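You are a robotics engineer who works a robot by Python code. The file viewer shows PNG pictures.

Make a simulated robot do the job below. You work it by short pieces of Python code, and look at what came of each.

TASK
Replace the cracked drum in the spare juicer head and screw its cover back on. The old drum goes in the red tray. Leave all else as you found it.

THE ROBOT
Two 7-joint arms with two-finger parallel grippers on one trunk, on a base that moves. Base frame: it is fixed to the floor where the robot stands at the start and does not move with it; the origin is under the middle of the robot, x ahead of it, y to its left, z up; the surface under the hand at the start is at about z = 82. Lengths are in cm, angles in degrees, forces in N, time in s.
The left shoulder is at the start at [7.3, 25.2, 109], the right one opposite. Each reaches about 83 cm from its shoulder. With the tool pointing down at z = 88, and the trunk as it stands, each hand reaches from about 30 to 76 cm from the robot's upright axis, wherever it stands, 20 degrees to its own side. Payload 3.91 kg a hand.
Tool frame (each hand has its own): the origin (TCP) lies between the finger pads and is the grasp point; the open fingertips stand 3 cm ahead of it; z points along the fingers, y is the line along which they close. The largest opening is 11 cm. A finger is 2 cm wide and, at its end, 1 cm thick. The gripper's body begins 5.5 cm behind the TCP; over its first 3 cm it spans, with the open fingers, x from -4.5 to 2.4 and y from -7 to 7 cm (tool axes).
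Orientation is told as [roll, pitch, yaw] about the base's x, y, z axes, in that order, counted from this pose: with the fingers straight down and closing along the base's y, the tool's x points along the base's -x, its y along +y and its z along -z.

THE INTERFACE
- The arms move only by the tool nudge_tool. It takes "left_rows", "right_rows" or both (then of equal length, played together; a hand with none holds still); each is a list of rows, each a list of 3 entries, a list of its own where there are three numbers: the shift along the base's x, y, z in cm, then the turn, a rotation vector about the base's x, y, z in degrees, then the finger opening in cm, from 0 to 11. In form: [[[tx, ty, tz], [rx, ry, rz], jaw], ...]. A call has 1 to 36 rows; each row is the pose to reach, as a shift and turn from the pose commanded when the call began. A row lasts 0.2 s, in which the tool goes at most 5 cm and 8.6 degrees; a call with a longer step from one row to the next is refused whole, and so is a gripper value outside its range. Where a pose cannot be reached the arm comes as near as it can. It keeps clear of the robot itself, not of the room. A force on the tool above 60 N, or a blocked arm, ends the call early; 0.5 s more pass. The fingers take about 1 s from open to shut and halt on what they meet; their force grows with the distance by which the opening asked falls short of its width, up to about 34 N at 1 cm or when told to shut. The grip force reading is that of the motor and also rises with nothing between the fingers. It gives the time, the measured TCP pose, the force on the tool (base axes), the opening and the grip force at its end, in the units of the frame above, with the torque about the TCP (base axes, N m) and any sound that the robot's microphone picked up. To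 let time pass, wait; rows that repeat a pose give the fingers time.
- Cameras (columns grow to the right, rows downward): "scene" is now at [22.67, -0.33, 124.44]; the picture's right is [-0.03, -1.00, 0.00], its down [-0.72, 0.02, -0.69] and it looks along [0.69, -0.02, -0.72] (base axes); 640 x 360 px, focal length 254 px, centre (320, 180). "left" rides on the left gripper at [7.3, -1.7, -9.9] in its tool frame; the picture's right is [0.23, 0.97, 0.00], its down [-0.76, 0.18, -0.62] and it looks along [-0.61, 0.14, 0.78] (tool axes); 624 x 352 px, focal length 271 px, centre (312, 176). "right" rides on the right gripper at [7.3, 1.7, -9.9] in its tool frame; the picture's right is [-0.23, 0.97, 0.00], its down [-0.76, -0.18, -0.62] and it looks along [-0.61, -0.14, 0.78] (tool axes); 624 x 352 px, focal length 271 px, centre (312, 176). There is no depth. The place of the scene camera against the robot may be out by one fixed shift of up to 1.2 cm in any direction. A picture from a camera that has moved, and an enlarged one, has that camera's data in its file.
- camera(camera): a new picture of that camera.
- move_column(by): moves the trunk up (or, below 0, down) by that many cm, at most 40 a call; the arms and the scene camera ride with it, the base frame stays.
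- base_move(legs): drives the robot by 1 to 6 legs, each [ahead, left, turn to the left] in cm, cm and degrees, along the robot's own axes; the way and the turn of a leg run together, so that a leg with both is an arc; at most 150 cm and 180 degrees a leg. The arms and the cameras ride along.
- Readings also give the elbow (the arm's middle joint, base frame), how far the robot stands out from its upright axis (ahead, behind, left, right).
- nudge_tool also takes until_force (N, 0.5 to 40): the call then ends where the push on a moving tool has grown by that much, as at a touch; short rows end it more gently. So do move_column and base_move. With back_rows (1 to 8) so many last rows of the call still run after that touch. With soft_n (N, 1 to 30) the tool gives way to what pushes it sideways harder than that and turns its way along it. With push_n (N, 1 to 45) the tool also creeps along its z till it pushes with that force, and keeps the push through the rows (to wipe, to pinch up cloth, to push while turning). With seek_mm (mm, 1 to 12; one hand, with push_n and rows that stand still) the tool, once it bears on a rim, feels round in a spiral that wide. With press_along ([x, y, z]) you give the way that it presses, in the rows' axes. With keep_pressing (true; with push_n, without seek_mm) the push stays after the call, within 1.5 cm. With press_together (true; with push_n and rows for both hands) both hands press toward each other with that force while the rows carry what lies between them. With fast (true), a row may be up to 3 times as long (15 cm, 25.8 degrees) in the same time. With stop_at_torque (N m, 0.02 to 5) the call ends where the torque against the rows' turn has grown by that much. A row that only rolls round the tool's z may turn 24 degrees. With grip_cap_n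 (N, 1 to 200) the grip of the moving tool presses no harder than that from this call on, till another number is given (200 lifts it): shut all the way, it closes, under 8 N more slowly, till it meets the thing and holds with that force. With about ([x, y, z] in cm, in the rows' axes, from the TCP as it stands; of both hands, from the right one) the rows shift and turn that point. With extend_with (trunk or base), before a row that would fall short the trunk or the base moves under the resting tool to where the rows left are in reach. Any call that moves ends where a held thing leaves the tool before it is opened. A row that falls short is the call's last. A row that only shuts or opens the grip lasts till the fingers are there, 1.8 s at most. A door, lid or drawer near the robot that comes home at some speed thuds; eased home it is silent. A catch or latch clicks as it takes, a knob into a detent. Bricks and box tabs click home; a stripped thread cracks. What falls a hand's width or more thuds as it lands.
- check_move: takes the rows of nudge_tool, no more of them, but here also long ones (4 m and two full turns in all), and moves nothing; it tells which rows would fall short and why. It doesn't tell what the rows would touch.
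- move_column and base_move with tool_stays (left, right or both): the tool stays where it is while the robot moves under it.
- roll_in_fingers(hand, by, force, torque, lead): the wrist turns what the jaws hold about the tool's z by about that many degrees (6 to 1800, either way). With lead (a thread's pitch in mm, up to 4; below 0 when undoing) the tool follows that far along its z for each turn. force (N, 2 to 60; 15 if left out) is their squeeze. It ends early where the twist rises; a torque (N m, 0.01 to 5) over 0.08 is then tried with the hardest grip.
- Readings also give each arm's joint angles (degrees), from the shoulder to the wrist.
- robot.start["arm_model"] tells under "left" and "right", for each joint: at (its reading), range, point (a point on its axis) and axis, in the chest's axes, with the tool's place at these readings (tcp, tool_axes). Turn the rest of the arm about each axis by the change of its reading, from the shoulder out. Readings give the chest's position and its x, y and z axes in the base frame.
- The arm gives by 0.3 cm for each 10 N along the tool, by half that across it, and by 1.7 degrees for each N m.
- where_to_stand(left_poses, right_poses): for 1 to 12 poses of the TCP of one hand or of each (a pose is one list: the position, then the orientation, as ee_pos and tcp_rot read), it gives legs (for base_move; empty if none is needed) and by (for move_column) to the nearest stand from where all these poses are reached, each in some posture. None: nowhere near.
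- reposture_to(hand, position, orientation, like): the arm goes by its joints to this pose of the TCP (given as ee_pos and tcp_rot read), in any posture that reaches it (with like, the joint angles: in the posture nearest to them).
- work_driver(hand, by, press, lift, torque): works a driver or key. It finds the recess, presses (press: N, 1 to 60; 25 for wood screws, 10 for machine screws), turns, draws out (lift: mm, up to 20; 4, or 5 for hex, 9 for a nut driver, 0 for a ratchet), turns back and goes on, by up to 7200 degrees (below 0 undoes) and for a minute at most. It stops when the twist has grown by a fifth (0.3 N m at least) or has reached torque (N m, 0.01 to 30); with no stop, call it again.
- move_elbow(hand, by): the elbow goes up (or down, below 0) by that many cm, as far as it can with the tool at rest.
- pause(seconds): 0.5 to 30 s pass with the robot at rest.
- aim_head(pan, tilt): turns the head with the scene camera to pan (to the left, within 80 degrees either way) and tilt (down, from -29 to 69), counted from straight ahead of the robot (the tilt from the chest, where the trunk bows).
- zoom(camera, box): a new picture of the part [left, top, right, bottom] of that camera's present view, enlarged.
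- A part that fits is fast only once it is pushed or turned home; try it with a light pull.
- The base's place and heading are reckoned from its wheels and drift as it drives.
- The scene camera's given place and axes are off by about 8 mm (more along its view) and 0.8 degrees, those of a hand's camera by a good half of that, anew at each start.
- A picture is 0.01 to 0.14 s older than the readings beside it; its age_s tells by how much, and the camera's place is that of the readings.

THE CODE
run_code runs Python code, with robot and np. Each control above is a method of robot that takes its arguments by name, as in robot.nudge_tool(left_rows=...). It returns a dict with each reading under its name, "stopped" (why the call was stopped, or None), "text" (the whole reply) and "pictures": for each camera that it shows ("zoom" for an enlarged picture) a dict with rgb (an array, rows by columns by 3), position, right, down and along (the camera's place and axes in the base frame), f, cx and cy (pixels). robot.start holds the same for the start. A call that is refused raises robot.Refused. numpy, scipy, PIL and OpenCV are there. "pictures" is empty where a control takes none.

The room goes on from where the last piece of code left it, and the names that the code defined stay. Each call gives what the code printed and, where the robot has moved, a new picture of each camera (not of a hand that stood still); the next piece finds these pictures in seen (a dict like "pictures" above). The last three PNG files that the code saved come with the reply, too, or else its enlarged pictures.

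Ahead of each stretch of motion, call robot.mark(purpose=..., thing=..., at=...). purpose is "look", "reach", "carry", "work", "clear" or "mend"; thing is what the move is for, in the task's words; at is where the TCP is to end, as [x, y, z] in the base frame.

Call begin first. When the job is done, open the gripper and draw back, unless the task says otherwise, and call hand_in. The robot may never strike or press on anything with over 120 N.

Request:
begin()

```text
The code runs in /workdir/runs/start0.
time_s: 0.0
left_ee_pos: [34.68, 11.77, 103.42]
left_tcp_rot: [0.1, -0.1, 0.0]
left_contact_force: [1.0, -0.1, 0.1]
left_ft_torque: [-0.02, -0.03, -0.02]
left_finger_gap: 11.0
left_grasp_force: 0.1
left_joint angles: [132.1, 34.8, -74.7, 128.4, 111.4, -100.8, 96.9]
left_elbow: [35.43, 41.79, 115.25]
right_ee_pos: [39.8, -16.8, 106.97]
right_tcp_rot: [0.0, 0.0, 0.0]
right_contact_force: [-0.4, -0.5, -0.2]
right_ft_torque: [0.01, 0.02, -0.02]
right_finger_gap: 10.98
right_grasp_force: 0.0
right_joint angles: [124.6, 39.0, -62.1, 119.2, -71.1, 114.5, -94.9]
right_elbow: [34.57, -44.23, 112.25]
trunk travel left (down, up): [-35.4, 16.1]
robot x, y, heading: [0.32, 0.08, 0.1]
stands out: [44.8, 30.5, 48.8, 51.6]
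chest position: [5.52, -0.05, 109.98]
chest axes: [[0.8617, 0.0, -0.5074], [0.0, 1.0, 0.0], [0.5074, 0.0, 0.8617]]
head pan, tilt: [-2.0, 46.1]
at 0 s; pictures: scene, right, left
```

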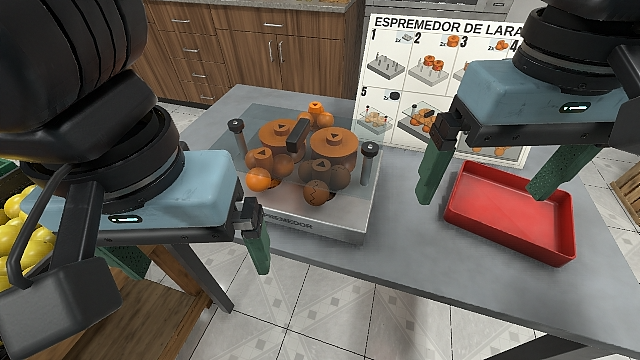

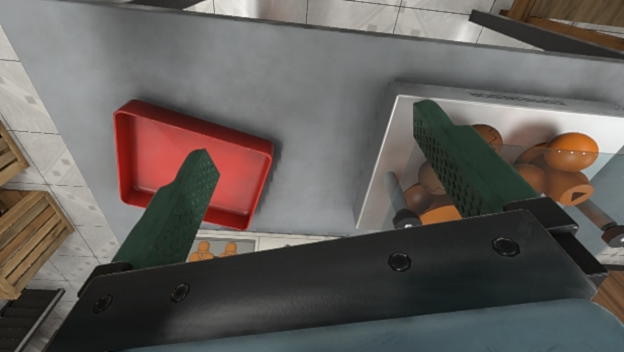

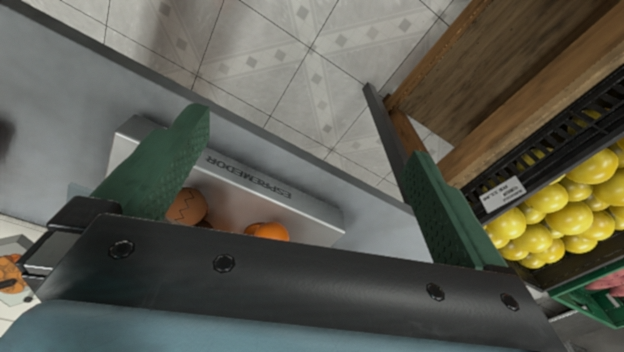

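```python
from PIL import Image
def save(p,name):
    Image.fromarray(p['rgb']).save(name)
z1=robot.zoom(camera='scene',box=[210,85,400,235])['pictures']['zoom']; save(z1,'z1.png')
z2=robot.zoom(camera='scene',box=[345,5,545,170])['pictures']['zoom']; save(z2,'z2.png')
print({k:v for k,v in z1.items() if k!='rgb'}, z1['rgb'].shape)
print(robot.start.keys())
print(robot.start['arm_model'])
```

```text
{'position': array([ 22.67,  -0.33, 124.44]), 'right': array([-0.0344, -0.9994,  0.    ]), 'down': array([-0.7202,  0.0248, -0.6933]), 'along': array([ 0.6929, -0.0238, -0.7206]), 'f': 608.4, 'cx': 356.0, 'cy': 228.0, 'age_s': 0.044} (360, 640, 3)
dict_keys(['stopped', 'text', 'time_s', 'left_ee_pos', 'left_tcp_rot', 'left_contact_force', 'left_ft_torque', 'left_finger_gap', 'left_grasp_force', 'left_joint angles', 'left_elbow', 'right_ee_pos', 'right_tcp_rot', 'right_contact_force', 'right_ft_torque', 'right_finger_gap', 'right_grasp_force', 'right_joint angles', 'right_elbow', 'trunk travel left (down, up)', 'robot x, y, heading', 'stands out', 'chest position', 'chest axes', 'head pan, tilt', 'pictures', 'arm_model'])
{'left': {'at': [132.11, 34.81, -74.71, 128.41, 111.43, -100.76, 96.94], 'range': [[-66.0, 170.0], [-23.0, 147.0], [-147.0, 147.0], [2.0, 144.0], [-164.0, 164.0], [-115.0, 115.0], [-172.0, 172.0]], 'point': [[2.0, 18.2, 0.0], [2.0, 25.2, 0.0], [8.08, 30.9, 5.5], [22.97, 41.82, 20.02], [22.89, 32.1, 23.35], [18.78, 11.73, 25.46], [21.57, 11.73, 20.72]], 'axis': [[0.0, -1.0, 0.0], [-0.6706, 0.0, 0.7419], [-0.6091, -0.5708, -0.5506], [0.7585, -0.2166, -0.6146], [0.1969, 0.9752, -0.1006], [-0.8554, 0.1207, -0.5037], [-0.5074, 0.0, 0.8617]], 'slides': [False, False, False, False, False, False, False], 'tcp': [28.42, 11.73, 9.08], 'tool_axes': [[-0.8617, 0.0, -0.5074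], [0.0, 1.0, 0.0], [0.5074, 0.0, -0.8617]]}, 'right': {'at': [124.59, 39.03, -62.14, 119.21, -71.06, 114.48, -94.86], 'range': [[-66.0, 170.0], [-23.0, 147.0], [-147.0, 147.0], [2.0, 144.0], [-164.0, 164.0], [-115.0, 115.0], [-172.0, 172.0]], 'point': [[2.0, -18.2, 0.0], [2.0, -25.2, 0.0], [8.39, -31.49, 4.4], [23.86, -44.09, 16.78], [24.41, -35.82, 22.86], [21.41, -16.88, 31.14], [24.2, -16.88, 26.4]], 'axis': [[0.0, -1.0, 0.0], [0.5677, 0.0, -0.8232], [0.6396, -0.6297, 0.441], [-0.7441, -0.363, 0.5608], [-0.1437, 0.9068, 0.3964], [-0.8586, 0.0849, -0.5055], [0.5074, 0.0, -0.8617]], 'slides': [False, False, False, False, False, False, False], 'tcp': [31.05, -16.88, 14.76], 'tool_axes': [[-0.8617, 0.0001, -0.5074], [0.0001, 1.0, 0.0001], [0.5074, 0.0, -0.8617]]}}
at 0 s; pictures: z1.png, z2.png
```

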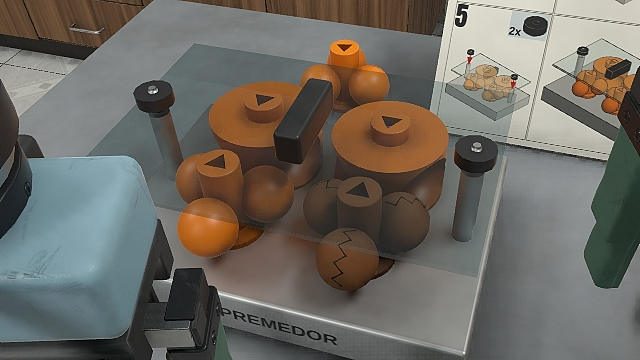

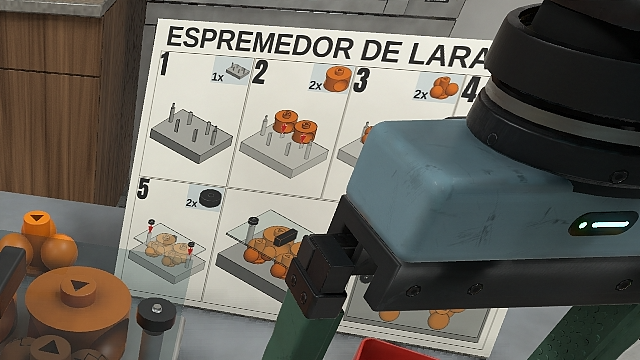

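```python
def zoom(cam,box,name):
    p=robot.zoom(camera=cam,box=box)['pictures']['zoom']; save(p,name); return p
za=zoom('scene',[355,25,465,90],'z1.png')
zb=zoom('scene',[350,85,460,150],'z2.png')
zc=zoom('scene',[450,115,550,175],'z3.png')
```

```text
at 0 s; pictures: z1.png, z2.png, z3.png
```

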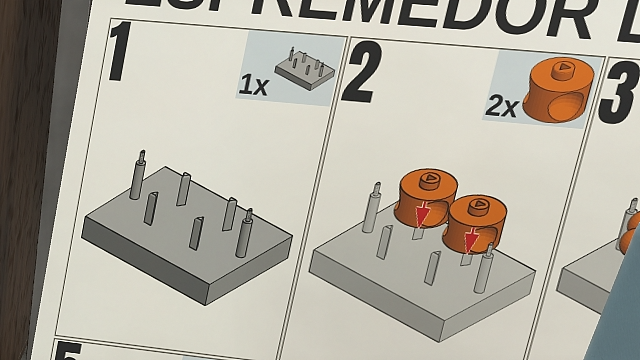

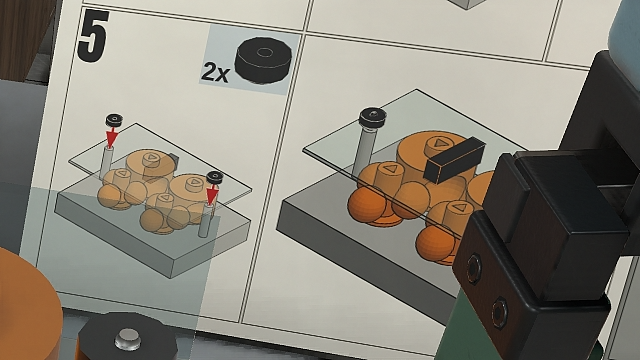

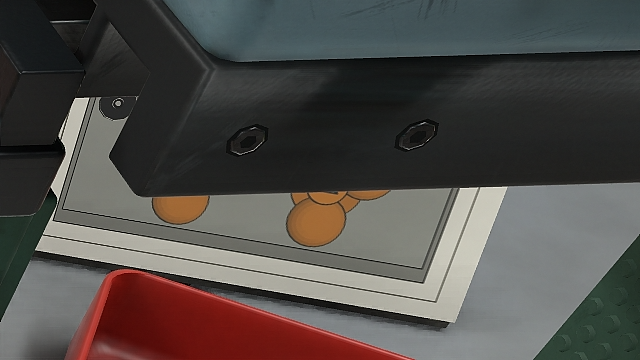

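```python
zd=zoom('scene',[215,110,322,170],'z1.png')
ze=zoom('scene',[285,135,392,210],'z2.png')
zf=zoom('scene',[270,90,377,150],'z3.png')
```

```text
at 0 s; pictures: z1.png, z2.png, z3.png
```

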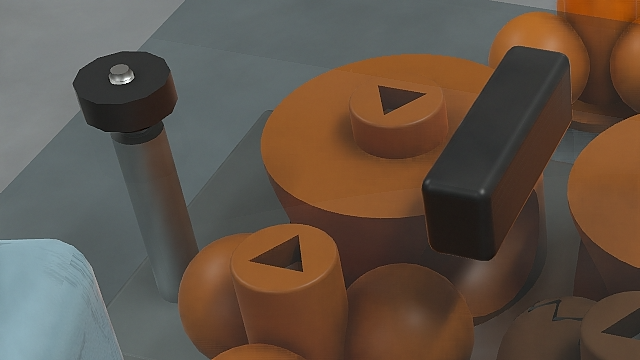

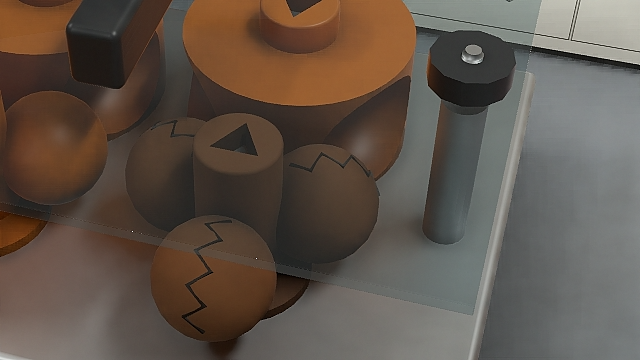

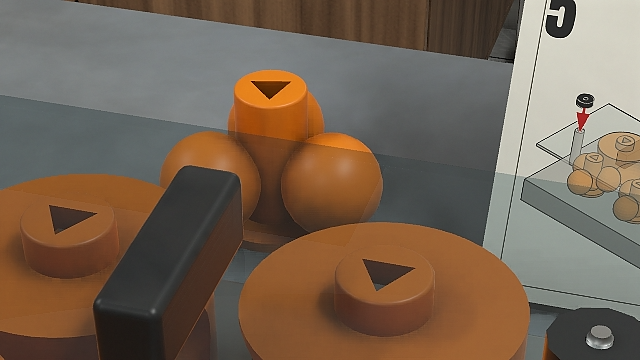

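```python
S0=robot.start['pictures']
def ray(p,u,v):
    d=p['along']+p['right']*(u-p['cx'])/p['f']+p['down']*(v-p['cy'])/p['f']
    return np.array(p['position'],float), d/np.linalg.norm(d)
def onz(p,u,v,z):
    o,d=ray(p,u,v); return o+d*(z-o[2])/d[2]
def proj(p,X):
    r=np.array(X,float)-p['position']; 
    return np.array([p['cx']+p['f']*(r@p['right'])/(r@p['along']), p['cy']+p['f']*(r@p['down'])/(r@p['along'])])
def tri(*obs):
    A=np.zeros((3,3));b=np.zeros(3);R=[]
    for p,u,v in obs:
        o,d=ray(p,u,v);M=np.eye(3)-np.outer(d,d);A+=M;b+=M@o;R.append((o,M))
    X=np.linalg.solve(A,b)
    return X,[round(float(np.linalg.norm(M@(X-o))),2) for o,M in R]
np.set_printoptions(precision=2,suppress=True)
ra=zoom('right',[345,140,520,240],'z1.png')
rb=zoom('right',[449,120,624,260],'z2.png')
la=zoom('left',[90,100,370,260],'z3.png')
for k,p in S0.items(): print(k,{a:b for a,b in p.items() if a!='rgb'})
```

```text
scene {'position': array([ 22.67,  -0.33, 124.44]), 'right': array([-0.03, -1.  ,  0.  ]), 'down': array([-0.72,  0.02, -0.69]), 'along': array([ 0.69, -0.02, -0.72]), 'f': 253.5, 'cx': 320.0, 'cy': 180.0, 'age_s': 0.044}
right {'position': array([ 32.48, -15.09, 116.84]), 'right': array([0.23, 0.97, 0.  ]), 'down': array([ 0.76, -0.18,  0.62]), 'along': array([ 0.61, -0.14, -0.78]), 'f': 271.2, 'cx': 312.0, 'cy': 176.0, 'age_s': 0.038}
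left {'position': array([ 27.33,   9.84, 113.38]), 'right': array([-0.23,  0.97, -0.  ]), 'down': array([0.76, 0.18, 0.62]), 'along': array([ 0.61,  0.14, -0.78]), 'f': 271.2, 'cx': 312.0, 'cy': 176.0, 'age_s': 0.036}
at 0 s; pictures: z1.png, z2.png, z3.png
```

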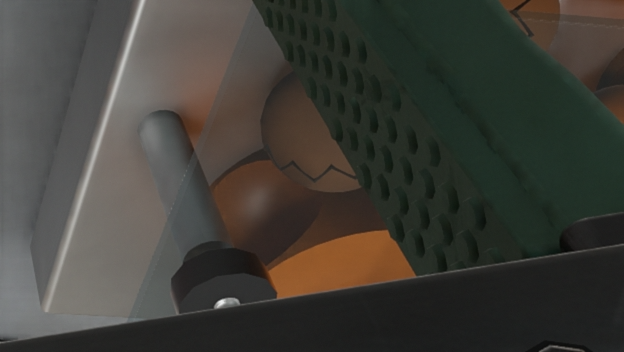

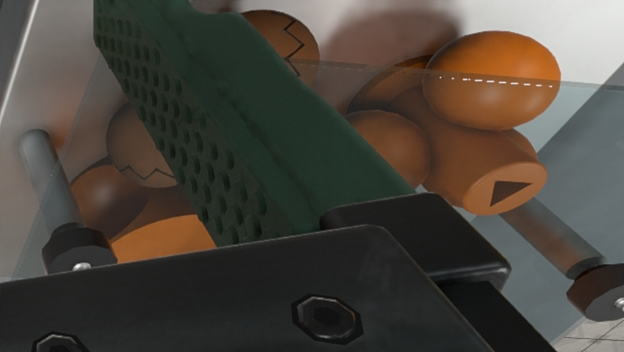

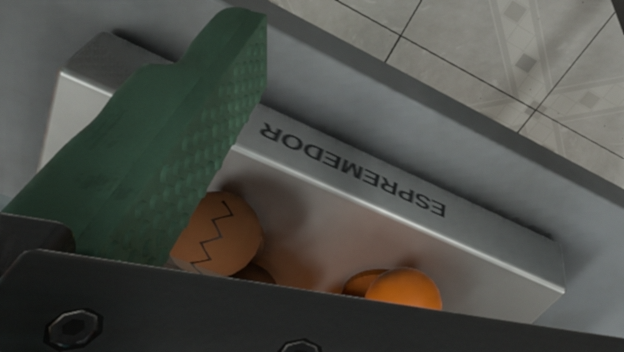

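```python
print('R stud',tri((ze,472,50),(ra,227,303)))
print('R stud',tri((ze,472,50),(rb,82,268)))
print('L stud',tri((zd,120,70),(rb,622,304)))
print('L drum tri a',tri((zd,249,260),(rb,533,183)))
print('L drum tri b',tri((zd,299,235),(rb,490,207)))
print('L drum tri c',tri((zd,303,272),(rb,495,181)))
print('R post foot',tri((ze,443,231),(ra,161,127)))
print('base front right top',tri((S0['scene'],365,233),(S0['right'],398,95),(la,62,71)))
print('base back right top',tri((ze,530,72),(ra,46,311)))
print('base front right bottom',tri((S0['scene'],362,247),(S0['right'],396,83),(la,107,31)))
print('orange ball',tri((z1,208,228),(rb,491,80)))
sc=S0['scene']
for n,(u,v) in dict(tableFL=(238,84),tray1=(465,161),tray2=(573,190),tray3=(576,259),tray4=(444,214),tf1=(272,252),tf2=(620,352),tr=(590,160),tl=(180,137),sheetL=(352,141),sheetR=(522,169)).items():
    print(n,onz(sc,u,v,82),onz(sc,u,v,85))
```

```text
R stud (array([ 56.61, -10.06,  97.38]), [0.02, 0.02])
R stud (array([ 56.63, -10.06,  97.39]), [0.05, 0.05])
L stud (array([66.11, 14.9 , 96.5 ]), [0.05, 0.05])
L drum tri a (array([58.89, 10.06, 94.44]), [0.15, 0.15])
L drum tri b (array([59.98,  8.64, 94.51]), [0.16, 0.16])
L drum tri c (array([58.31,  8.34, 94.45]), [0.18, 0.18])
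R post foot (array([ 56.62, -10.13,  88.33]), [0.27, 0.27])
base front right top (array([46.6 , -8.4 , 86.54]), [0.67, 0.22, 0.52])
base back right top (array([ 66.14, -15.67,  88.53]), [0.12, 0.12])
base front right bottom (array([46.2 , -7.99, 82.94]), [1.0, 0.57, 0.47])
orange ball (array([55.91, 10.04, 90.56]), [0.2, 0.2])
tableFL [113.17  26.55  82.  ] [106.77  24.65  85.  ]
tray1 [ 68.83 -38.24  82.  ] [ 65.56 -35.56  85.  ]
tray2 [ 58.43 -58.22  82.  ] [ 55.9  -54.13  85.  ]
tray3 [ 42.32 -46.79  82.  ] [ 40.93 -43.5   85.  ]
tray4 [ 52.9 -26.9  82. ] [ 50.76 -25.02  85.  ]
tf1 [45.56  7.65 82.  ] [43.94  7.08 85.  ]
tf2 [ 28.5  -42.72  82.  ] [ 28.09 -39.73  85.  ]
tr [ 68.12 -69.81  82.  ] [ 64.9 -64.9  85. ]
tl [81.37 36.55 82.  ] [77.22 33.94 85.  ]
sheetL [ 77.93 -10.96  82.  ] [ 74.02 -10.21  85.  ]
sheetR [ 65.49 -50.8   82.  ] [ 62.47 -47.24  85.  ]
at 0 s; pictures: none, as the robot has not moved
```

```python
for z in (88,89,90,91):
    c=onz(zf,271,86,z); a=onz(zf,235,86,z); b=onz(zf,307,86,z)
    print(z,c,np.linalg.norm(a-b),[onz(zf,*q,z) for q in [(251,81),(292,82),(270,99)]])
for z in (94,94.5,95):
    c=onz(ze,238,141,z); a=onz(ze,194,141,z); b=onz(ze,282,141,z)
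    print('old',z,c,np.linalg.norm(a-b),[onz(ze,*q,z) for q in [(211,146),(247,123),(258,157)]])
for z in (96,96.5,97):
    print('knob',z,onz(ze,471,55,z),np.linalg.norm(onz(ze,427,55,z)-onz(ze,516,55,z)),onz(zd,121,75,z),np.linalg.norm(onz(zd,72,78,z)-onz(zd,170,72,z)), np.linalg.norm(onz(ze,471,55,z)-onz(zd,121,75,z)))
r=robot.where_to_stand(left_poses=[[66,15,99,0,0,0],[61,2.5,100,0,0,-20],[61,2.5,110,0,0,-20]],right_poses=[[57,-10,99,0,0,0],[54,-1,96,0,0,0],[54,-1,106,0,0,0],[87,-1,90,0,0,0],[87,-1,106,0,0,0],[54,-42,91,0,0,0]])
print(r['text'])
```

```text
88 [87.15 -1.23 88.  ] 3.369495839676043 [array([87.64, -0.3 , 88.  ]), array([87.48, -2.22, 88.  ]), array([85.98, -1.16, 88.  ])]
89 [85.38 -1.21 89.  ] 3.2770288846904214 [array([85.86, -0.3 , 89.  ]), array([85.7 , -2.17, 89.  ]), array([84.24, -1.14, 89.  ])]
90 [83.61 -1.18 90.  ] 3.1845619297048002 [array([84.07, -0.3 , 90.  ]), array([83.92, -2.12, 90.  ]), array([82.5 , -1.11, 90.  ])]
91 [81.84 -1.16 91.  ] 3.0920949747191786 [array([82.29, -0.3 , 91.  ]), array([82.15, -2.07, 91.  ]), array([80.77, -1.09, 91.  ])]
old 94 [55.77 -1.72 94.  ] 3.247581691617007 [array([55.53, -0.72, 94.  ]), array([56.75, -2.09, 94.  ]), array([54.89, -2.41, 94.  ])]
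old 94.5 [55.23 -1.7  94.5 ] 3.194237708508975 [array([54.99, -0.71, 94.5 ]), array([56.19, -2.06, 94.5 ]), array([54.36, -2.38, 94.5 ])]
old 95 [54.68 -1.67 95.  ] 3.140893725400942 [array([54.45, -0.7 , 95.  ]), array([55.63, -2.04, 95.  ]), array([53.83, -2.34, 95.  ])]
knob 96 [ 58.01 -10.46  96.  ] 3.3077934984589943 [66.5  15.06 96.  ] 3.2012789155775505 26.896398789298747
knob 96.5 [ 57.39 -10.28  96.5 ] 3.2496396043229345 [65.73 14.79 96.5 ] 3.1449976406904647 26.423536644620494
knob 97 [ 56.77 -10.11  97.  ] 3.191485710186878 [64.96 14.52 97.  ] 3.0887163658033754 25.950674499942252
legs: [[30.0, 0.0, 0.0]]
by: 10.0
at 0 s; pictures: scene
```

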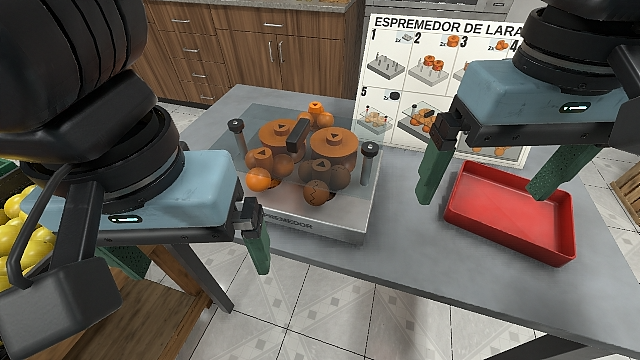

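```python
print('legL',onz(sc,228,311,0),'legR',onz(sc,487,357,0),'stand',onz(sc,212,303,0),onz(sc,175,358,0),onz(sc,175,358,15),onz(sc,212,300,15))
print('leftcam leg',onz(S0['left'],368,87,0),onz(S0['left'],388,103,0),onz(S0['left'],478,0,10))
print('rightcam leg',onz(S0['right'],472,16,0))
from scipy.spatial.transform import Rotation as Rot
from scipy.optimize import least_squares
AM=robot.start['arm_model']
def fk(h,q,rd):
    m=AM[h]; R=np.eye(3); t=np.zeros(3); pts=[]
    for i in range(7):
        a=np.array(m['axis'][i]);p=np.array(m['point'][i])
        pts.append(R@p+t)
        Ri=Rot.from_rotvec(a*np.radians(q[i]-m['at'][i])).as_matrix()
        t=R@(p-Ri@p)+t; R=R@Ri
    C=np.array(rd['chest axes']).T; c=np.array(rd['chest position'])
    return C@(R@np.array(m['tcp'])+t)+c, C@R@np.array(m['tool_axes']).T,[C@p+c for p in pts]
print(fk('right',robot.start['right_joint angles'],robot.start)[:2])
for dx in (18,21,24):
    L=[[65.5-dx,14.7,99,0,0,0],[61-dx,2.3,99.5,0,0,-20],[61-dx,2.3,104,0,0,-20],[68-dx,28,85.3,0,0,0]]
    Rr=[[57-dx,-10,99,0,0,0],[55-dx,-1.7,95.5,0,0,0],[55-dx,-1.7,105,0,0,0],[83.6-dx,-1.2,90.5,0,0,0],[83.6-dx,-1.2,100,0,0,0],[54-dx,-39,91,0,0,0],[50-dx,-19,85.3,0,0,0]]
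    r=robot.where_to_stand(left_poses=L,right_poses=Rr); print(dx,r['text'])
```

```text
legL [61.1  40.24  0.  ] legR [ 39.96 -69.01   0.  ] stand [64.83 48.41  0.  ] [43.99 57.93  0.  ] [41.42 50.91 15.  ] [60.93 42.84 15.  ]
leftcam leg [62.98 42.44  0.  ] [67.72 53.52  0.  ] [25.05 63.97 10.  ]
rightcam leg [62.05 39.63  0.  ]
(array([ 39.78, -16.92, 106.97]), array([[-1., -0.,  0.],
       [-0.,  1.,  0.],
       [-0.,  0., -1.]]))
18 legs: [[15.0, 15.0, 0.0], [0.0, 0.0, -15.0]]
by: 10.0
21 legs: [[7.5, 15.0, 0.0], [0.0, 0.0, -15.0]]
by: 10.0
24 legs: [[0.0, 7.5, 0.0]]
by: 10.0
at 0 s; pictures: scene
```

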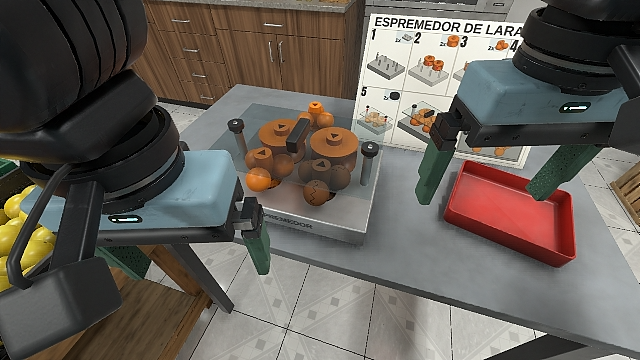

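```python
R0=np.diag([-1.,1,-1])
def rotm(rpy): return Rot.from_euler('xyz',rpy,degrees=True).as_matrix()@R0
last=robot.start
def chk(h,pos,rpy,rd=None):
    rd=rd or last
    d=np.array(pos)-np.array(rd[h+'_ee_pos']); rv=Rot.from_matrix(rotm(rpy)@rotm(rd[h+'_tcp_rot']).T).as_rotvec(degrees=True)
    return robot.check_move(**{h+'_rows':[[d.tolist(),rv.tolist(),5]]})['text']
for dx,dy in ((20,3),(24,5)):
    for p in ([57,-10,99],[55,-1.7,95.5],[55,-1.7,105],[83.6,-1.2,90.5],[83.6,-1.2,100],[78,-1.2,105],[54,-39,91],[50,-19,85.3]):
        print(dx,dy,p,chk('right',np.array(p)-[dx,dy,0],[0,0,0]))
```

```text
20 3 [57, -10, 99] every row is in reach
20 3 [55, -1.7, 95.5] every row is in reach
20 3 [55, -1.7, 105] every row is in reach
20 3 [83.6, -1.2, 90.5] every row is in reach
20 3 [83.6, -1.2, 100] every row is in reach
20 3 [78, -1.2, 105] every row is in reach
20 3 [54, -39, 91] every row is in reach
20 3 [50, -19, 85.3] right hand would fall short: row 1 (row 1: joint 4 at its end (1 is at the shoulder); short by 6.0 cm and 0.0 degrees; the last pose is in reach with the trunk moved by 5.0 cm; with extend_with the robot looks for a place from which the rows are in reach)
24 5 [57, -10, 99] every row is in reach
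24 5 [55, -1.7, 95.5] every row is in reach
24 5 [55, -1.7, 105] every row is in reach
24 5 [83.6, -1.2, 90.5] every row is in reach
24 5 [83.6, -1.2, 100] every row is in reach
24 5 [78, -1.2, 105] every row is in reach
24 5 [54, -39, 91] every row is in reach
24 5 [50, -19, 85.3] right hand would fall short: row 1 (row 1: joint 4 at its end (1 is at the shoulder); short by 11.7 cm and 0.0 degrees; the last pose is in reach with the trunk moved by 10.0 cm; with extend_with the robot looks for a place from which the rows are in reach)
at 0 s; pictures: scene
```

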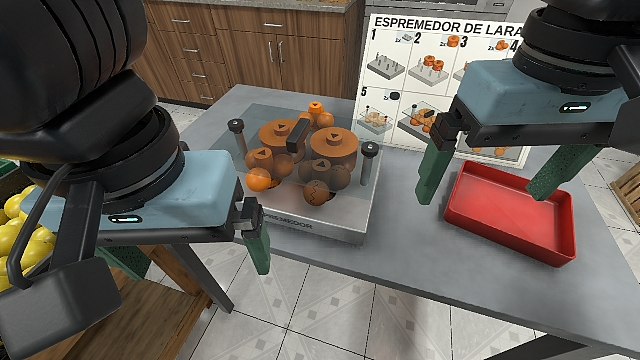

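```python
for dx,dy in ((20,4),(22,4),(23,5),(24,5)):
    L=[[65.5,14.7,99,0,0,0],[61,2.3,99.5,0,0,-20],[61,2.3,104,0,0,-20],[68,28,85.3,0,0,0]]
    Rr=[[57,-10,99,0,0,0],[55,-1.7,95.5,0,0,0],[55,-1.7,105,0,0,0],[83.6,-1.2,90.5,0,0,0],[83.6,-1.2,100,0,0,0],[54,-39,91,0,0,0],[60,-22,85.3,0,0,0]]
    sh=np.array([dx,dy,0,0,0,0])
    r=robot.where_to_stand(left_poses=(np.array(L)-sh).tolist(),right_poses=(np.array(Rr)-sh).tolist()); print(dx,dy,r['text'])
def ik(h,pos,rpy,q0,rd,w=0.01):
    Rt=rotm(rpy); lo,hi=np.array(AM[h]['range']).T
    def f(q):
        p,R,_=fk(h,q,rd)
        return np.r_[p-pos,Rot.from_matrix(R@Rt.T).as_rotvec(degrees=True)*0.5,w*(q-q0)]
    s=least_squares(f,np.clip(q0,lo+.1,hi-.1),bounds=(lo,hi))
    return s.x,np.linalg.norm(s.fun[:3]),np.linalg.norm(s.fun[3:6])*2
for p in ([57,-10,99],[55,-1.7,95.5],[55,-1.7,105],[83.6,-1.2,90.5],[83.6,-1.2,100],[54,-39,91],[60,-22,85.3]):
    print(p,ik('right',np.array(p)-[22,4,0],[0,0,0],np.array(last['right_joint angles']),last))
```

```text
20 4 legs: [[7.5, 0.0, 0.0]]
by: 10.0
22 4 legs: [[7.5, 0.0, 0.0]]
by: 10.0
23 5 legs: []
by: 0.0
24 5 legs: []
by: 0.0
[57, -10, 99] (array([116.99,  37.55, -67.17, 132.63, -77.71, 107.  , -83.62]), np.float64(0.0053430512425444955), np.float64(0.007977578417107119))
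[55, -1.7, 95.5] (array([115.07,  21.84, -73.86, 129.5 , -84.85, 104.07, -72.42]), np.float64(0.00887915214125135), np.float64(0.013778409909925442))
[55, -1.7, 105] (array([127.52,  20.49, -67.12, 123.47, -69.8 , 106.94, -72.63]), np.float64(0.0073883059653052), np.float64(0.010451757044690937))
[83.6, -1.2, 90.5] (array([ 116.9 ,    9.31,  -82.12,   62.28,  -96.56,   94.75, -127.52]), np.float64(0.03722270256361208), np.float64(0.03898292526741778))
[83.6, -1.2, 100] (array([ 125.28,    7.62,  -78.6 ,   58.66,  -92.21,  102.69, -128.71]), np.float64(0.04248104807378809), np.float64(0.04847206870851971))
[54, -39, 91] (array([ 112.48,   98.39,  -80.44,  134.28,  -88.03,   90.39, -143.97]), np.float64(0.02388504931647367), np.float64(0.04244786789691672))
[60, -22, 85.3] (array([ 100.61,   62.96,  -77.21,  132.97,  -99.93,   92.4 , -111.18]), np.float64(0.013870104381911667), np.float64(0.02573886154767573))
at 0 s; pictures: scene
```

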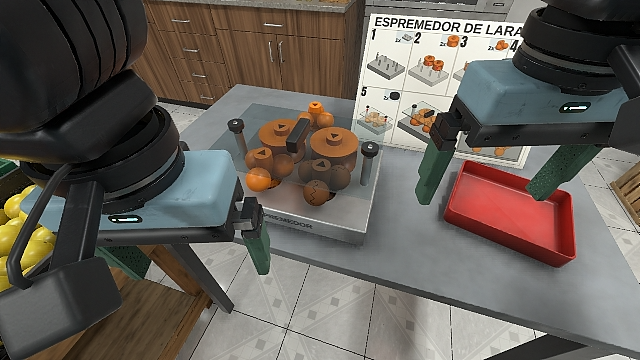

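```python
robot.mark(purpose='reach',thing='cover nuts of the juicer head',at=[62.8,-11.8,107.0])
last=robot.base_move(legs=[[23,5,0]])
print(last['text'])
```

```text
time_s: 2.1
left_ee_pos: [57.64, 16.68, 103.38]
left_tcp_rot: [0.1, -0.1, -0.1]
left_contact_force: [0.9, 0.3, 0.6]
left_ft_torque: [0.02, 0.0, 0.0]
left_finger_gap: 11.0
left_grasp_force: 0.0
left_joint angles: [132.1, 34.8, -74.7, 128.4, 111.4, -100.8, 96.9]
left_elbow: [58.66, 46.77, 115.28]
right_ee_pos: [62.68, -11.92, 106.86]
right_tcp_rot: [0.0, 0.0, -0.1]
right_contact_force: [-0.5, -0.3, 1.5]
right_ft_torque: [0.01, 0.01, 0.01]
right_finger_gap: 10.98
right_grasp_force: 0.1
right_joint angles: [124.6, 39.0, -62.1, 119.2, -71.1, 114.5, -94.9]
right_elbow: [57.48, -39.17, 112.09]
trunk travel left (down, up): [-35.4, 16.1]
robot x, y, heading: [22.84, 4.77, -0.1]
stands out: [44.9, 30.5, 48.8, 51.5]
chest position: [28.5, 5.02, 109.96]
chest axes: [[0.8614, -0.001, -0.5079], [0.0011, 1.0, -0.0002], [0.5079, -0.0003, 0.8614]]
head pan, tilt: [-2.0, 46.1]
at 2 s; pictures: scene, right, left
```

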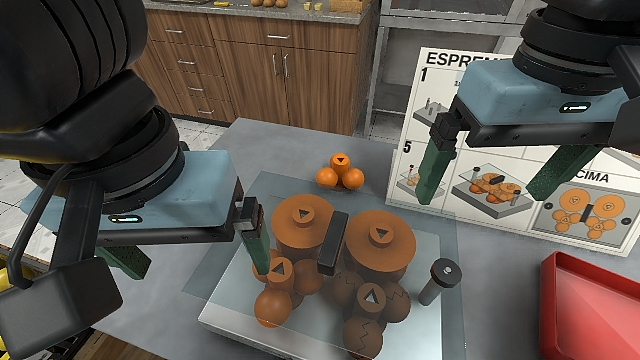

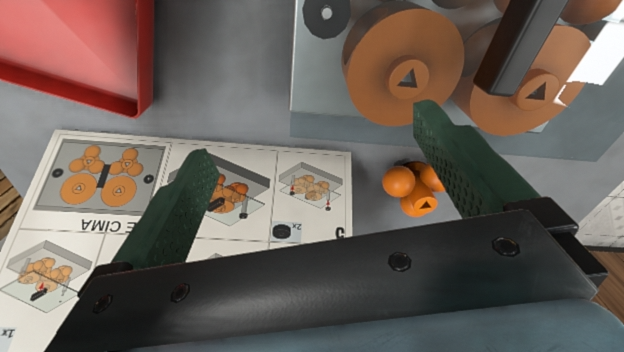

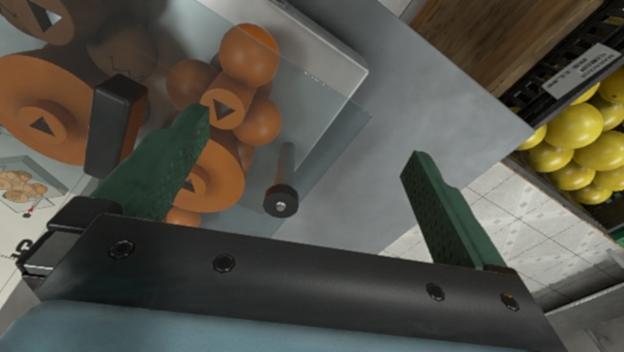

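```python
S1=dict(seen); rd0=robot.start; rd1=last
s1a=zoom('scene',[510,165,640,260],'z1.png')
s1b=zoom('scene',[300,255,480,356],'z2.png')
s1c=zoom('scene',[240,145,440,258],'z3.png')
```

```text
at 2 s; pictures: z1.png, z2.png, z3.png
```

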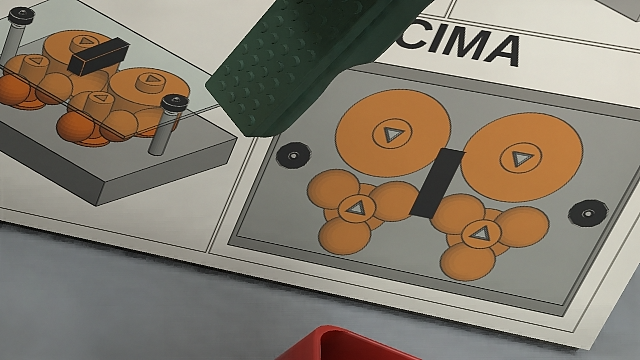

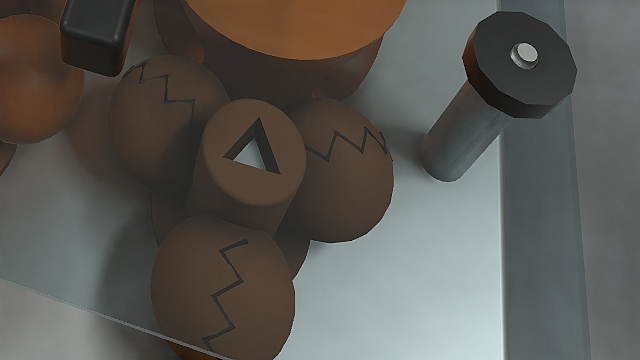

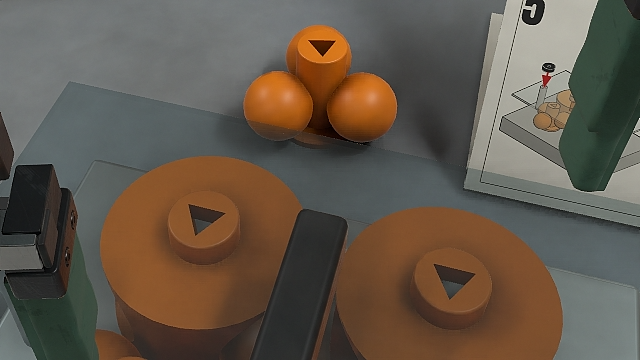

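```python
r1a=zoom('right',[270,0,470,113],'z1.png')
r1b=zoom('right',[424,20,624,133],'z2.png')
r1c=zoom('right',[350,150,480,223],'z3.png')
```

```text
at 2 s; pictures: z1.png, z2.png, z3.png
```

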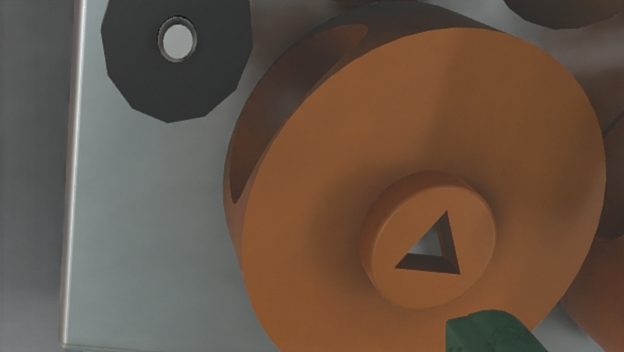

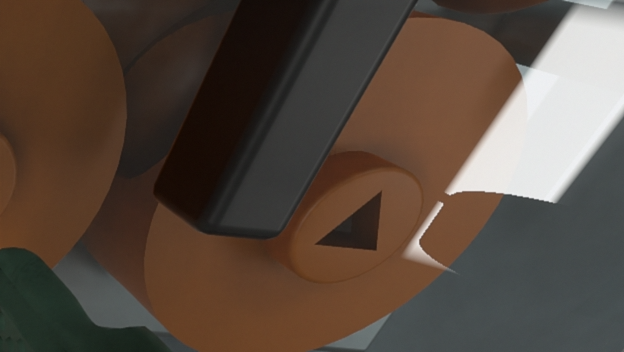

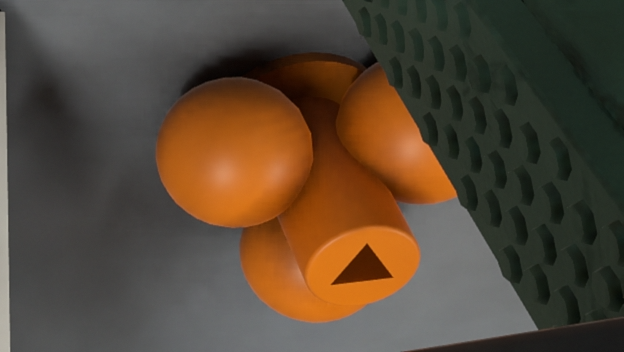

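```python
l1a=zoom('left',[160,85,410,226],'z1.png')
l1b=zoom('left',[0,0,320,180],'z2.png')
s1d=zoom('scene',[220,200,380,290],'z3.png')
```

```text
at 2 s; pictures: z1.png, z2.png, z3.png
```

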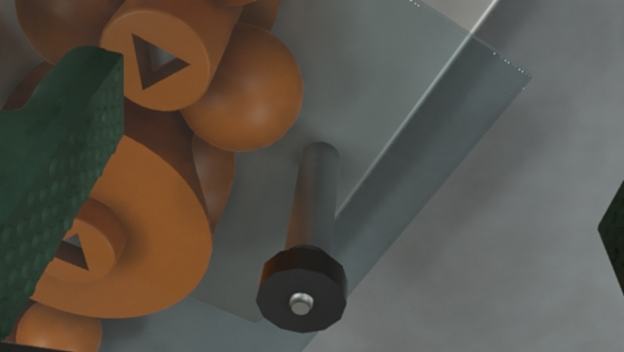

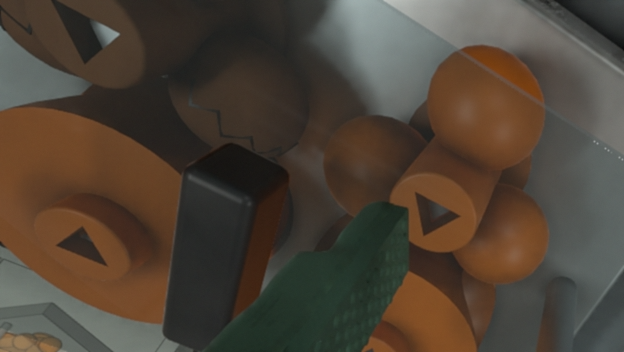

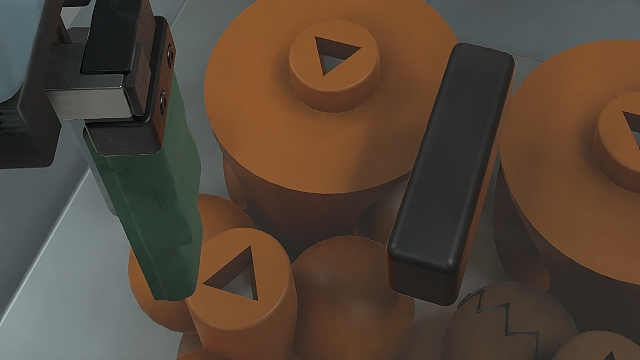

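```python
OBS=[]
def add(cam,st,p,**kw):
    for n,uv in kw.items(): OBS.append((cam,st,p,n,np.array(uv,float)))
add('scene',0,zd,ULa=(378,85),ULb=(426,94),ULc=(384,114),LLa=(249,260),LLb=(299,235),LLc=(303,272),LS=(120,70))
add('scene',0,ze,LRa=(211,146),LRb=(247,123),LRc=(258,157),RS=(473,50))
add('scene',0,zf,SPa=(251,81),SPb=(292,82),SPc=(270,99),ULa=(49,205),ULb=(98,213),ULc=(58,234),URa=(361,258),URb=(415,267),URc=(378,292),RS=(601,332))
add('right',0,rb,LLa=(533,183),LLb=(490,207),LLc=(495,181))
add('scene',1,s1b,LRa=(222,157),LRb=(260,117),LRc=(281,175),RS=(527,52))
add('scene',1,s1c,SPa=(308,39),SPb=(336,40),SPc=(322,56),ULa=(188,204),ULb=(225,211),ULc=(195,236),URa=(434,264),URb=(475,272),URc=(450,300))
add('scene',1,s1d,ULa=(314,36),ULb=(362,47),ULc=(324,77),LLa=(204,283),LLb=(251,245),LLc=(258,301),URa=(623,111))
add('right',1,r1a,RS=(178,41),URa=(460,274),URb=(394,267),URc=(447,210))
add('right',1,r1b,ULa=(377,250),ULb=(314,244),ULc=(382,190))
add('right',1,r1c,SPa=(393,277),SPb=(331,285),SPc=(367,243))
add('left',1,l1a,LLa=(190,65),LLb=(143,91),LLc=(132,33),LS=(301,305),ULa=(89,270),ULc=(79,222))
add('left',1,l1b,LLa=(460,216),LLb=(424,236),LLc=(415,191),URa=(108,266),URb=(56,245),URc=(83,226),LRa=(120,35),LRb=(85,64))
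CAMS=['scene','right','left']
def corr(p,e):
    M=np.array([p['right'],p['down'],p['along']],float).T
    M2=M@Rot.from_rotvec(e[3:6],degrees=True).as_matrix()
    q=dict(p); q['position']=np.array(p['position'])+M@e[:3]; q['right'],q['down'],q['along']=M2.T
    return q
def ba(extra=None,verbose=True):
    global E,P
    names=sorted({o[3] for o in OBS})
    X0=[]
    for n in names:
        ob=[(o[2],*o[4]) for o in OBS if o[3]==n]
        try: X0.append(tri(*ob)[0] if len({tuple(np.round(o[0]['position'])) for o in ob})>1 else onz(*ob[0],94))
        except Exception: X0.append(onz(*ob[0],94))
    x0=np.r_[np.zeros(21),np.ravel(X0)]
    def un(x): return {c:x[6*i:6*i+6] for i,c in enumerate(CAMS)},x[18:21],dict(zip(names,x[21:].reshape(-1,3)))
    def f(x):
        E,od,P=un(x); res=[]; cache={}
        Rz=Rot.from_rotvec([0,0,od[2]],degrees=True).as_matrix()
        for cam,st,p,n,uv in OBS:
            if id(p) not in cache: cache[id(p)]=corr(p,E[cam])
            X=P[n]
            if st==0: X=Rz@X+[od[0],od[1],0]
            res+=list((proj(cache[id(p)],X)-uv)/np.hypot(1.0,p['f']*0.001))
        res+=list(E['scene']/[.6,.6,.8,.6,.6,.6])+list(E['right']/.3)+list(E['left']/.3)+list(od/[.5,.5,.4])
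        res.append((P['LS'][2]-P['RS'][2])/0.03)
        for d in ('UL','UR','LL','LR','SP'):
            res+=[(P[d+'a'][2]-P[d+'b'][2])/.02,(P[d+'a'][2]-P[d+'c'][2])/.02]
        res+=[(P['ULa'][2]-P['URa'][2])/.03,(P['LLa'][2]-P['LRa'][2])/.03]
        if extra: res+=list(extra(P,E))
        return np.array(res)
    s=least_squares(f,x0,loss='soft_l1',f_scale=2)
    E,od,P=un(s.x)
    sd=np.sqrt(np.diag(np.linalg.pinv(s.jac.T@s.jac))); _,_,SD=un(sd)
    if verbose:
        print('rms',np.sqrt(np.mean(s.fun[:2*len(OBS)]**2)),'od',od)
        for c in CAMS: print(c,E[c])
        for n in names: print(n,P[n],SD[n])
        for i,o in enumerate(OBS):
            if np.abs(s.fun[2*i:2*i+2]).max()>2: print('big',o[0],o[1],o[3],s.fun[2*i:2*i+2])
ba()
def drum(d):
    V=np.array([P[d+k] for k in 'abc']); c=V.mean(0); an=np.degrees(np.arctan2(*(V-c)[:,1::-1].T))
    return c,an,np.degrees(np.angle(np.exp(3j*np.radians(an)).sum()))/3,np.linalg.norm(V-c,axis=1)
for d in ('UL','UR','LL','LR','SP'): print(d,drum(d))
v=P['LS']-P['RS'];print(np.linalg.norm(v),np.degrees(np.arctan2(-v[0],v[1])))
print(r1a['position'],S1['right']['position'],last['pictures']['right']['position'])
```

```text
rms 0.7319352116378848 od [ 0.18  0.05 -0.04]
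scene [-0.49 -0.53  0.2  -0.11 -0.41  0.55]
right [ 0.12  0.13  0.11 -0.04 -0.06  0.19]
left [-0.11 -0.34 -0.17 -0.11  0.07 -0.08]
LLa [60.24 11.12 93.68] [0.26 0.25 0.38]
LLb [61.47  9.72 93.68] [0.26 0.24 0.38]
LLc [59.6   9.36 93.68] [0.25 0.24 0.38]
LRa [56.38  0.07 93.67] [0.24 0.22 0.38]
LRb [57.6  -1.36 93.67] [0.24 0.23 0.38]
LRc [55.73 -1.7  93.67] [0.24 0.23 0.38]
LS [67.22 15.93 96.28] [0.34 0.29 0.36]
RS [58.31 -9.8  96.29] [0.24 0.27 0.36]
SPa [87.39  0.45 88.43] [0.56 0.26 0.47]
SPb [87.26 -1.42 88.43] [0.56 0.26 0.47]
SPc [85.7  -0.36 88.43] [0.54 0.26 0.47]
ULa [69.81  7.82 93.67] [0.34 0.24 0.38]
ULb [69.21  6.03 93.67] [0.33 0.23 0.38]
ULc [67.92  7.44 93.67] [0.32 0.23 0.38]
URa [65.97 -3.26 93.68] [0.3  0.24 0.38]
URb [65.38 -5.02 93.68] [0.29 0.24 0.38]
URc [64.12 -3.61 93.68] [0.28 0.24 0.38]
big left 1 ULc [-1.17  7.12]
UL (array([68.98,  7.1 , 93.67]), array([ 40.91, -77.88, 161.94]), np.float64(41.65729002392097), array([1.1 , 1.09, 1.12]))
UR (array([65.16, -3.96, 93.68]), array([ 40.81, -78.25, 161.03]), np.float64(41.19987754858116), array([1.07, 1.08, 1.09]))
LL (array([60.44, 10.06, 93.68]), array([ 100.49,  -18.59, -139.8 ]), np.float64(-19.301385638917225), array([1.07, 1.09, 1.09]))
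LR (array([56.57, -0.99, 93.67]), array([  99.93,  -19.53, -140.04]), np.float64(-19.884258647371073), array([1.08, 1.09, 1.1 ]))
SP (array([86.78, -0.44, 88.43]), array([ 55.92, -63.92, 175.78]), np.float64(55.92433411023426), array([1.08, 1.09, 1.09]))
27.228972959219153 -19.11047266574959
Traceback (most recent call last):
  File "code14", line 62, in <module>
    print(r1a['position'],S1['right']['position'],last['pictures']['right']['position'])
                                                  ~~~~~~~~~~~~~~~~^^^^^^^^^
KeyError: 'right'
at 2 s; pictures: none, as the robot has not moved
```

```python
OBS[:]=[o for o in OBS if not(o[0]=='left' and o[3]=='ULc')]
ba(verbose=False)
C=lambda cam,p: corr(p,E[cam])
print(r1a['position'],S1['right']['position'])
print('cover FL',tri((C('left',l1a),533,76),(C('scene',S1['scene']),182.5,291)))
print('cover BL',tri((C('scene',s1c),70,81),(C('right',S1['right']),597,162),(C('scene',z1),194,43)))
print('cover BR',tri((C('scene',S1['scene']),455,211),(C('right',S1['right']),290,136)))
print('base BR',tri((C('scene',s1c),636,286),(C('right',r1a),62,347)))
print('base FL',tri((C('scene',S1['scene']),198,319),(C('left',S1['left']),369,71)))
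for z in (95.5,95.8,96.1):
    V=np.array([onz(C('scene',s1b),*q,z) for q in [(499,11),(555,105),(551,25),(497,91),(577,70),(473,43)]]);print(z,V.mean(0),np.linalg.norm(V-V.mean(0),axis=1))
    V=np.array([onz(C('right',r1a),*q,z) for q in [(101,33),(107,75),(131,108),(168,123),(207,116),(238,87),(252,46)]]);print(np.linalg.norm(V[:,:2]-P['RS'][:2],axis=1),np.degrees(np.arctan2(*(V-P['RS'])[:,1::-1].T)))
import cv2
def draw(p,curves,name,k=2):
    im=cv2.resize(p['rgb'],None,fx=k,fy=k,interpolation=cv2.INTER_CUBIC)
    im=(255*(im/255.)**0.7).astype(np.uint8)
    cols=[(0,255,0),(255,0,255),(0,255,255),(255,255,0),(255,0,0),(80,80,255)]
    for i,c in enumerate(curves):
        uv=np.array([proj(p,X) for X in c])*k
        cv2.polylines(im,[np.round(uv*16).astype(np.int32)],False,cols[i%6],1,cv2.LINE_AA,4)
    Image.fromarray(im).save(name)
def circ(c,r,z,n=48): 
    a=np.linspace(0,2*np.pi,n+1); return np.c_[c[0]+r*np.cos(a),c[1]+r*np.sin(a),np.full(n+1,z)]
LRc=drum('LR')[0]; URc=drum('UR')[0]; SPc=drum('SP')[0]
od=np.array([.18+0.0,.05-.04,0])
cs=[circ(P['RS'],1.7,95.9),circ(P['RS'],1.7,94.5),circ(P['RS'],.9,86.8),circ(LRc,1.65,93.67),circ(URc,5,92.4)]
draw(C('scene',ze),[c+od for c in cs],'z1.png'); draw(C('scene',s1b),cs,'z2.png')
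draw(C('right',r1c),[circ(SPc,1.65,SPc[2]),circ(SPc,3,82),circ(SPc,3,81.5)],'z3.png')
print(P['RS'],P['LS'])
```

```text
[ 55.2  -10.21 116.8 ] [ 55.2  -10.21 116.8 ]
cover FL (array([58.37, 21.74, 93.14]), [0.0, 0.0])
cover BL (array([77.72, 14.25, 94.52]), [0.0, 0.05, 0.05])
cover BR (array([ 67.59, -15.12,  94.6 ]), [0.1, 0.1])
base BR (array([ 68.93, -16.13,  85.98]), [0.05, 0.05])
base FL (array([57.11, 22.07, 85.98]), [0.09, 0.09])
95.5 [ 58.51 -10.13  95.5 ] [1.65 1.65 1.68 1.73 1.61 1.64]
[1.64 1.7  1.74 1.74 1.76 1.73 1.67] [-105.09  -77.    -48.27  -18.01   11.84   41.36   69.74]
95.8 [58.38 -9.98 95.8 ] [1.64 1.63 1.66 1.71 1.59 1.63]
[1.64 1.68 1.69 1.68 1.69 1.67 1.63] [-106.44  -78.4   -49.41  -18.6    11.97   42.17   71.04]
96.1 [58.25 -9.82 96.1 ] [1.62 1.61 1.64 1.69 1.57 1.61]
[1.63 1.65 1.64 1.62 1.63 1.62 1.59] [-107.8   -79.85  -50.62  -19.22   12.11   43.03   72.4 ]
[58.29 -9.81 96.32] [67.13 15.89 96.32]
at 2 s; pictures: z1.png, z2.png, z3.png
```

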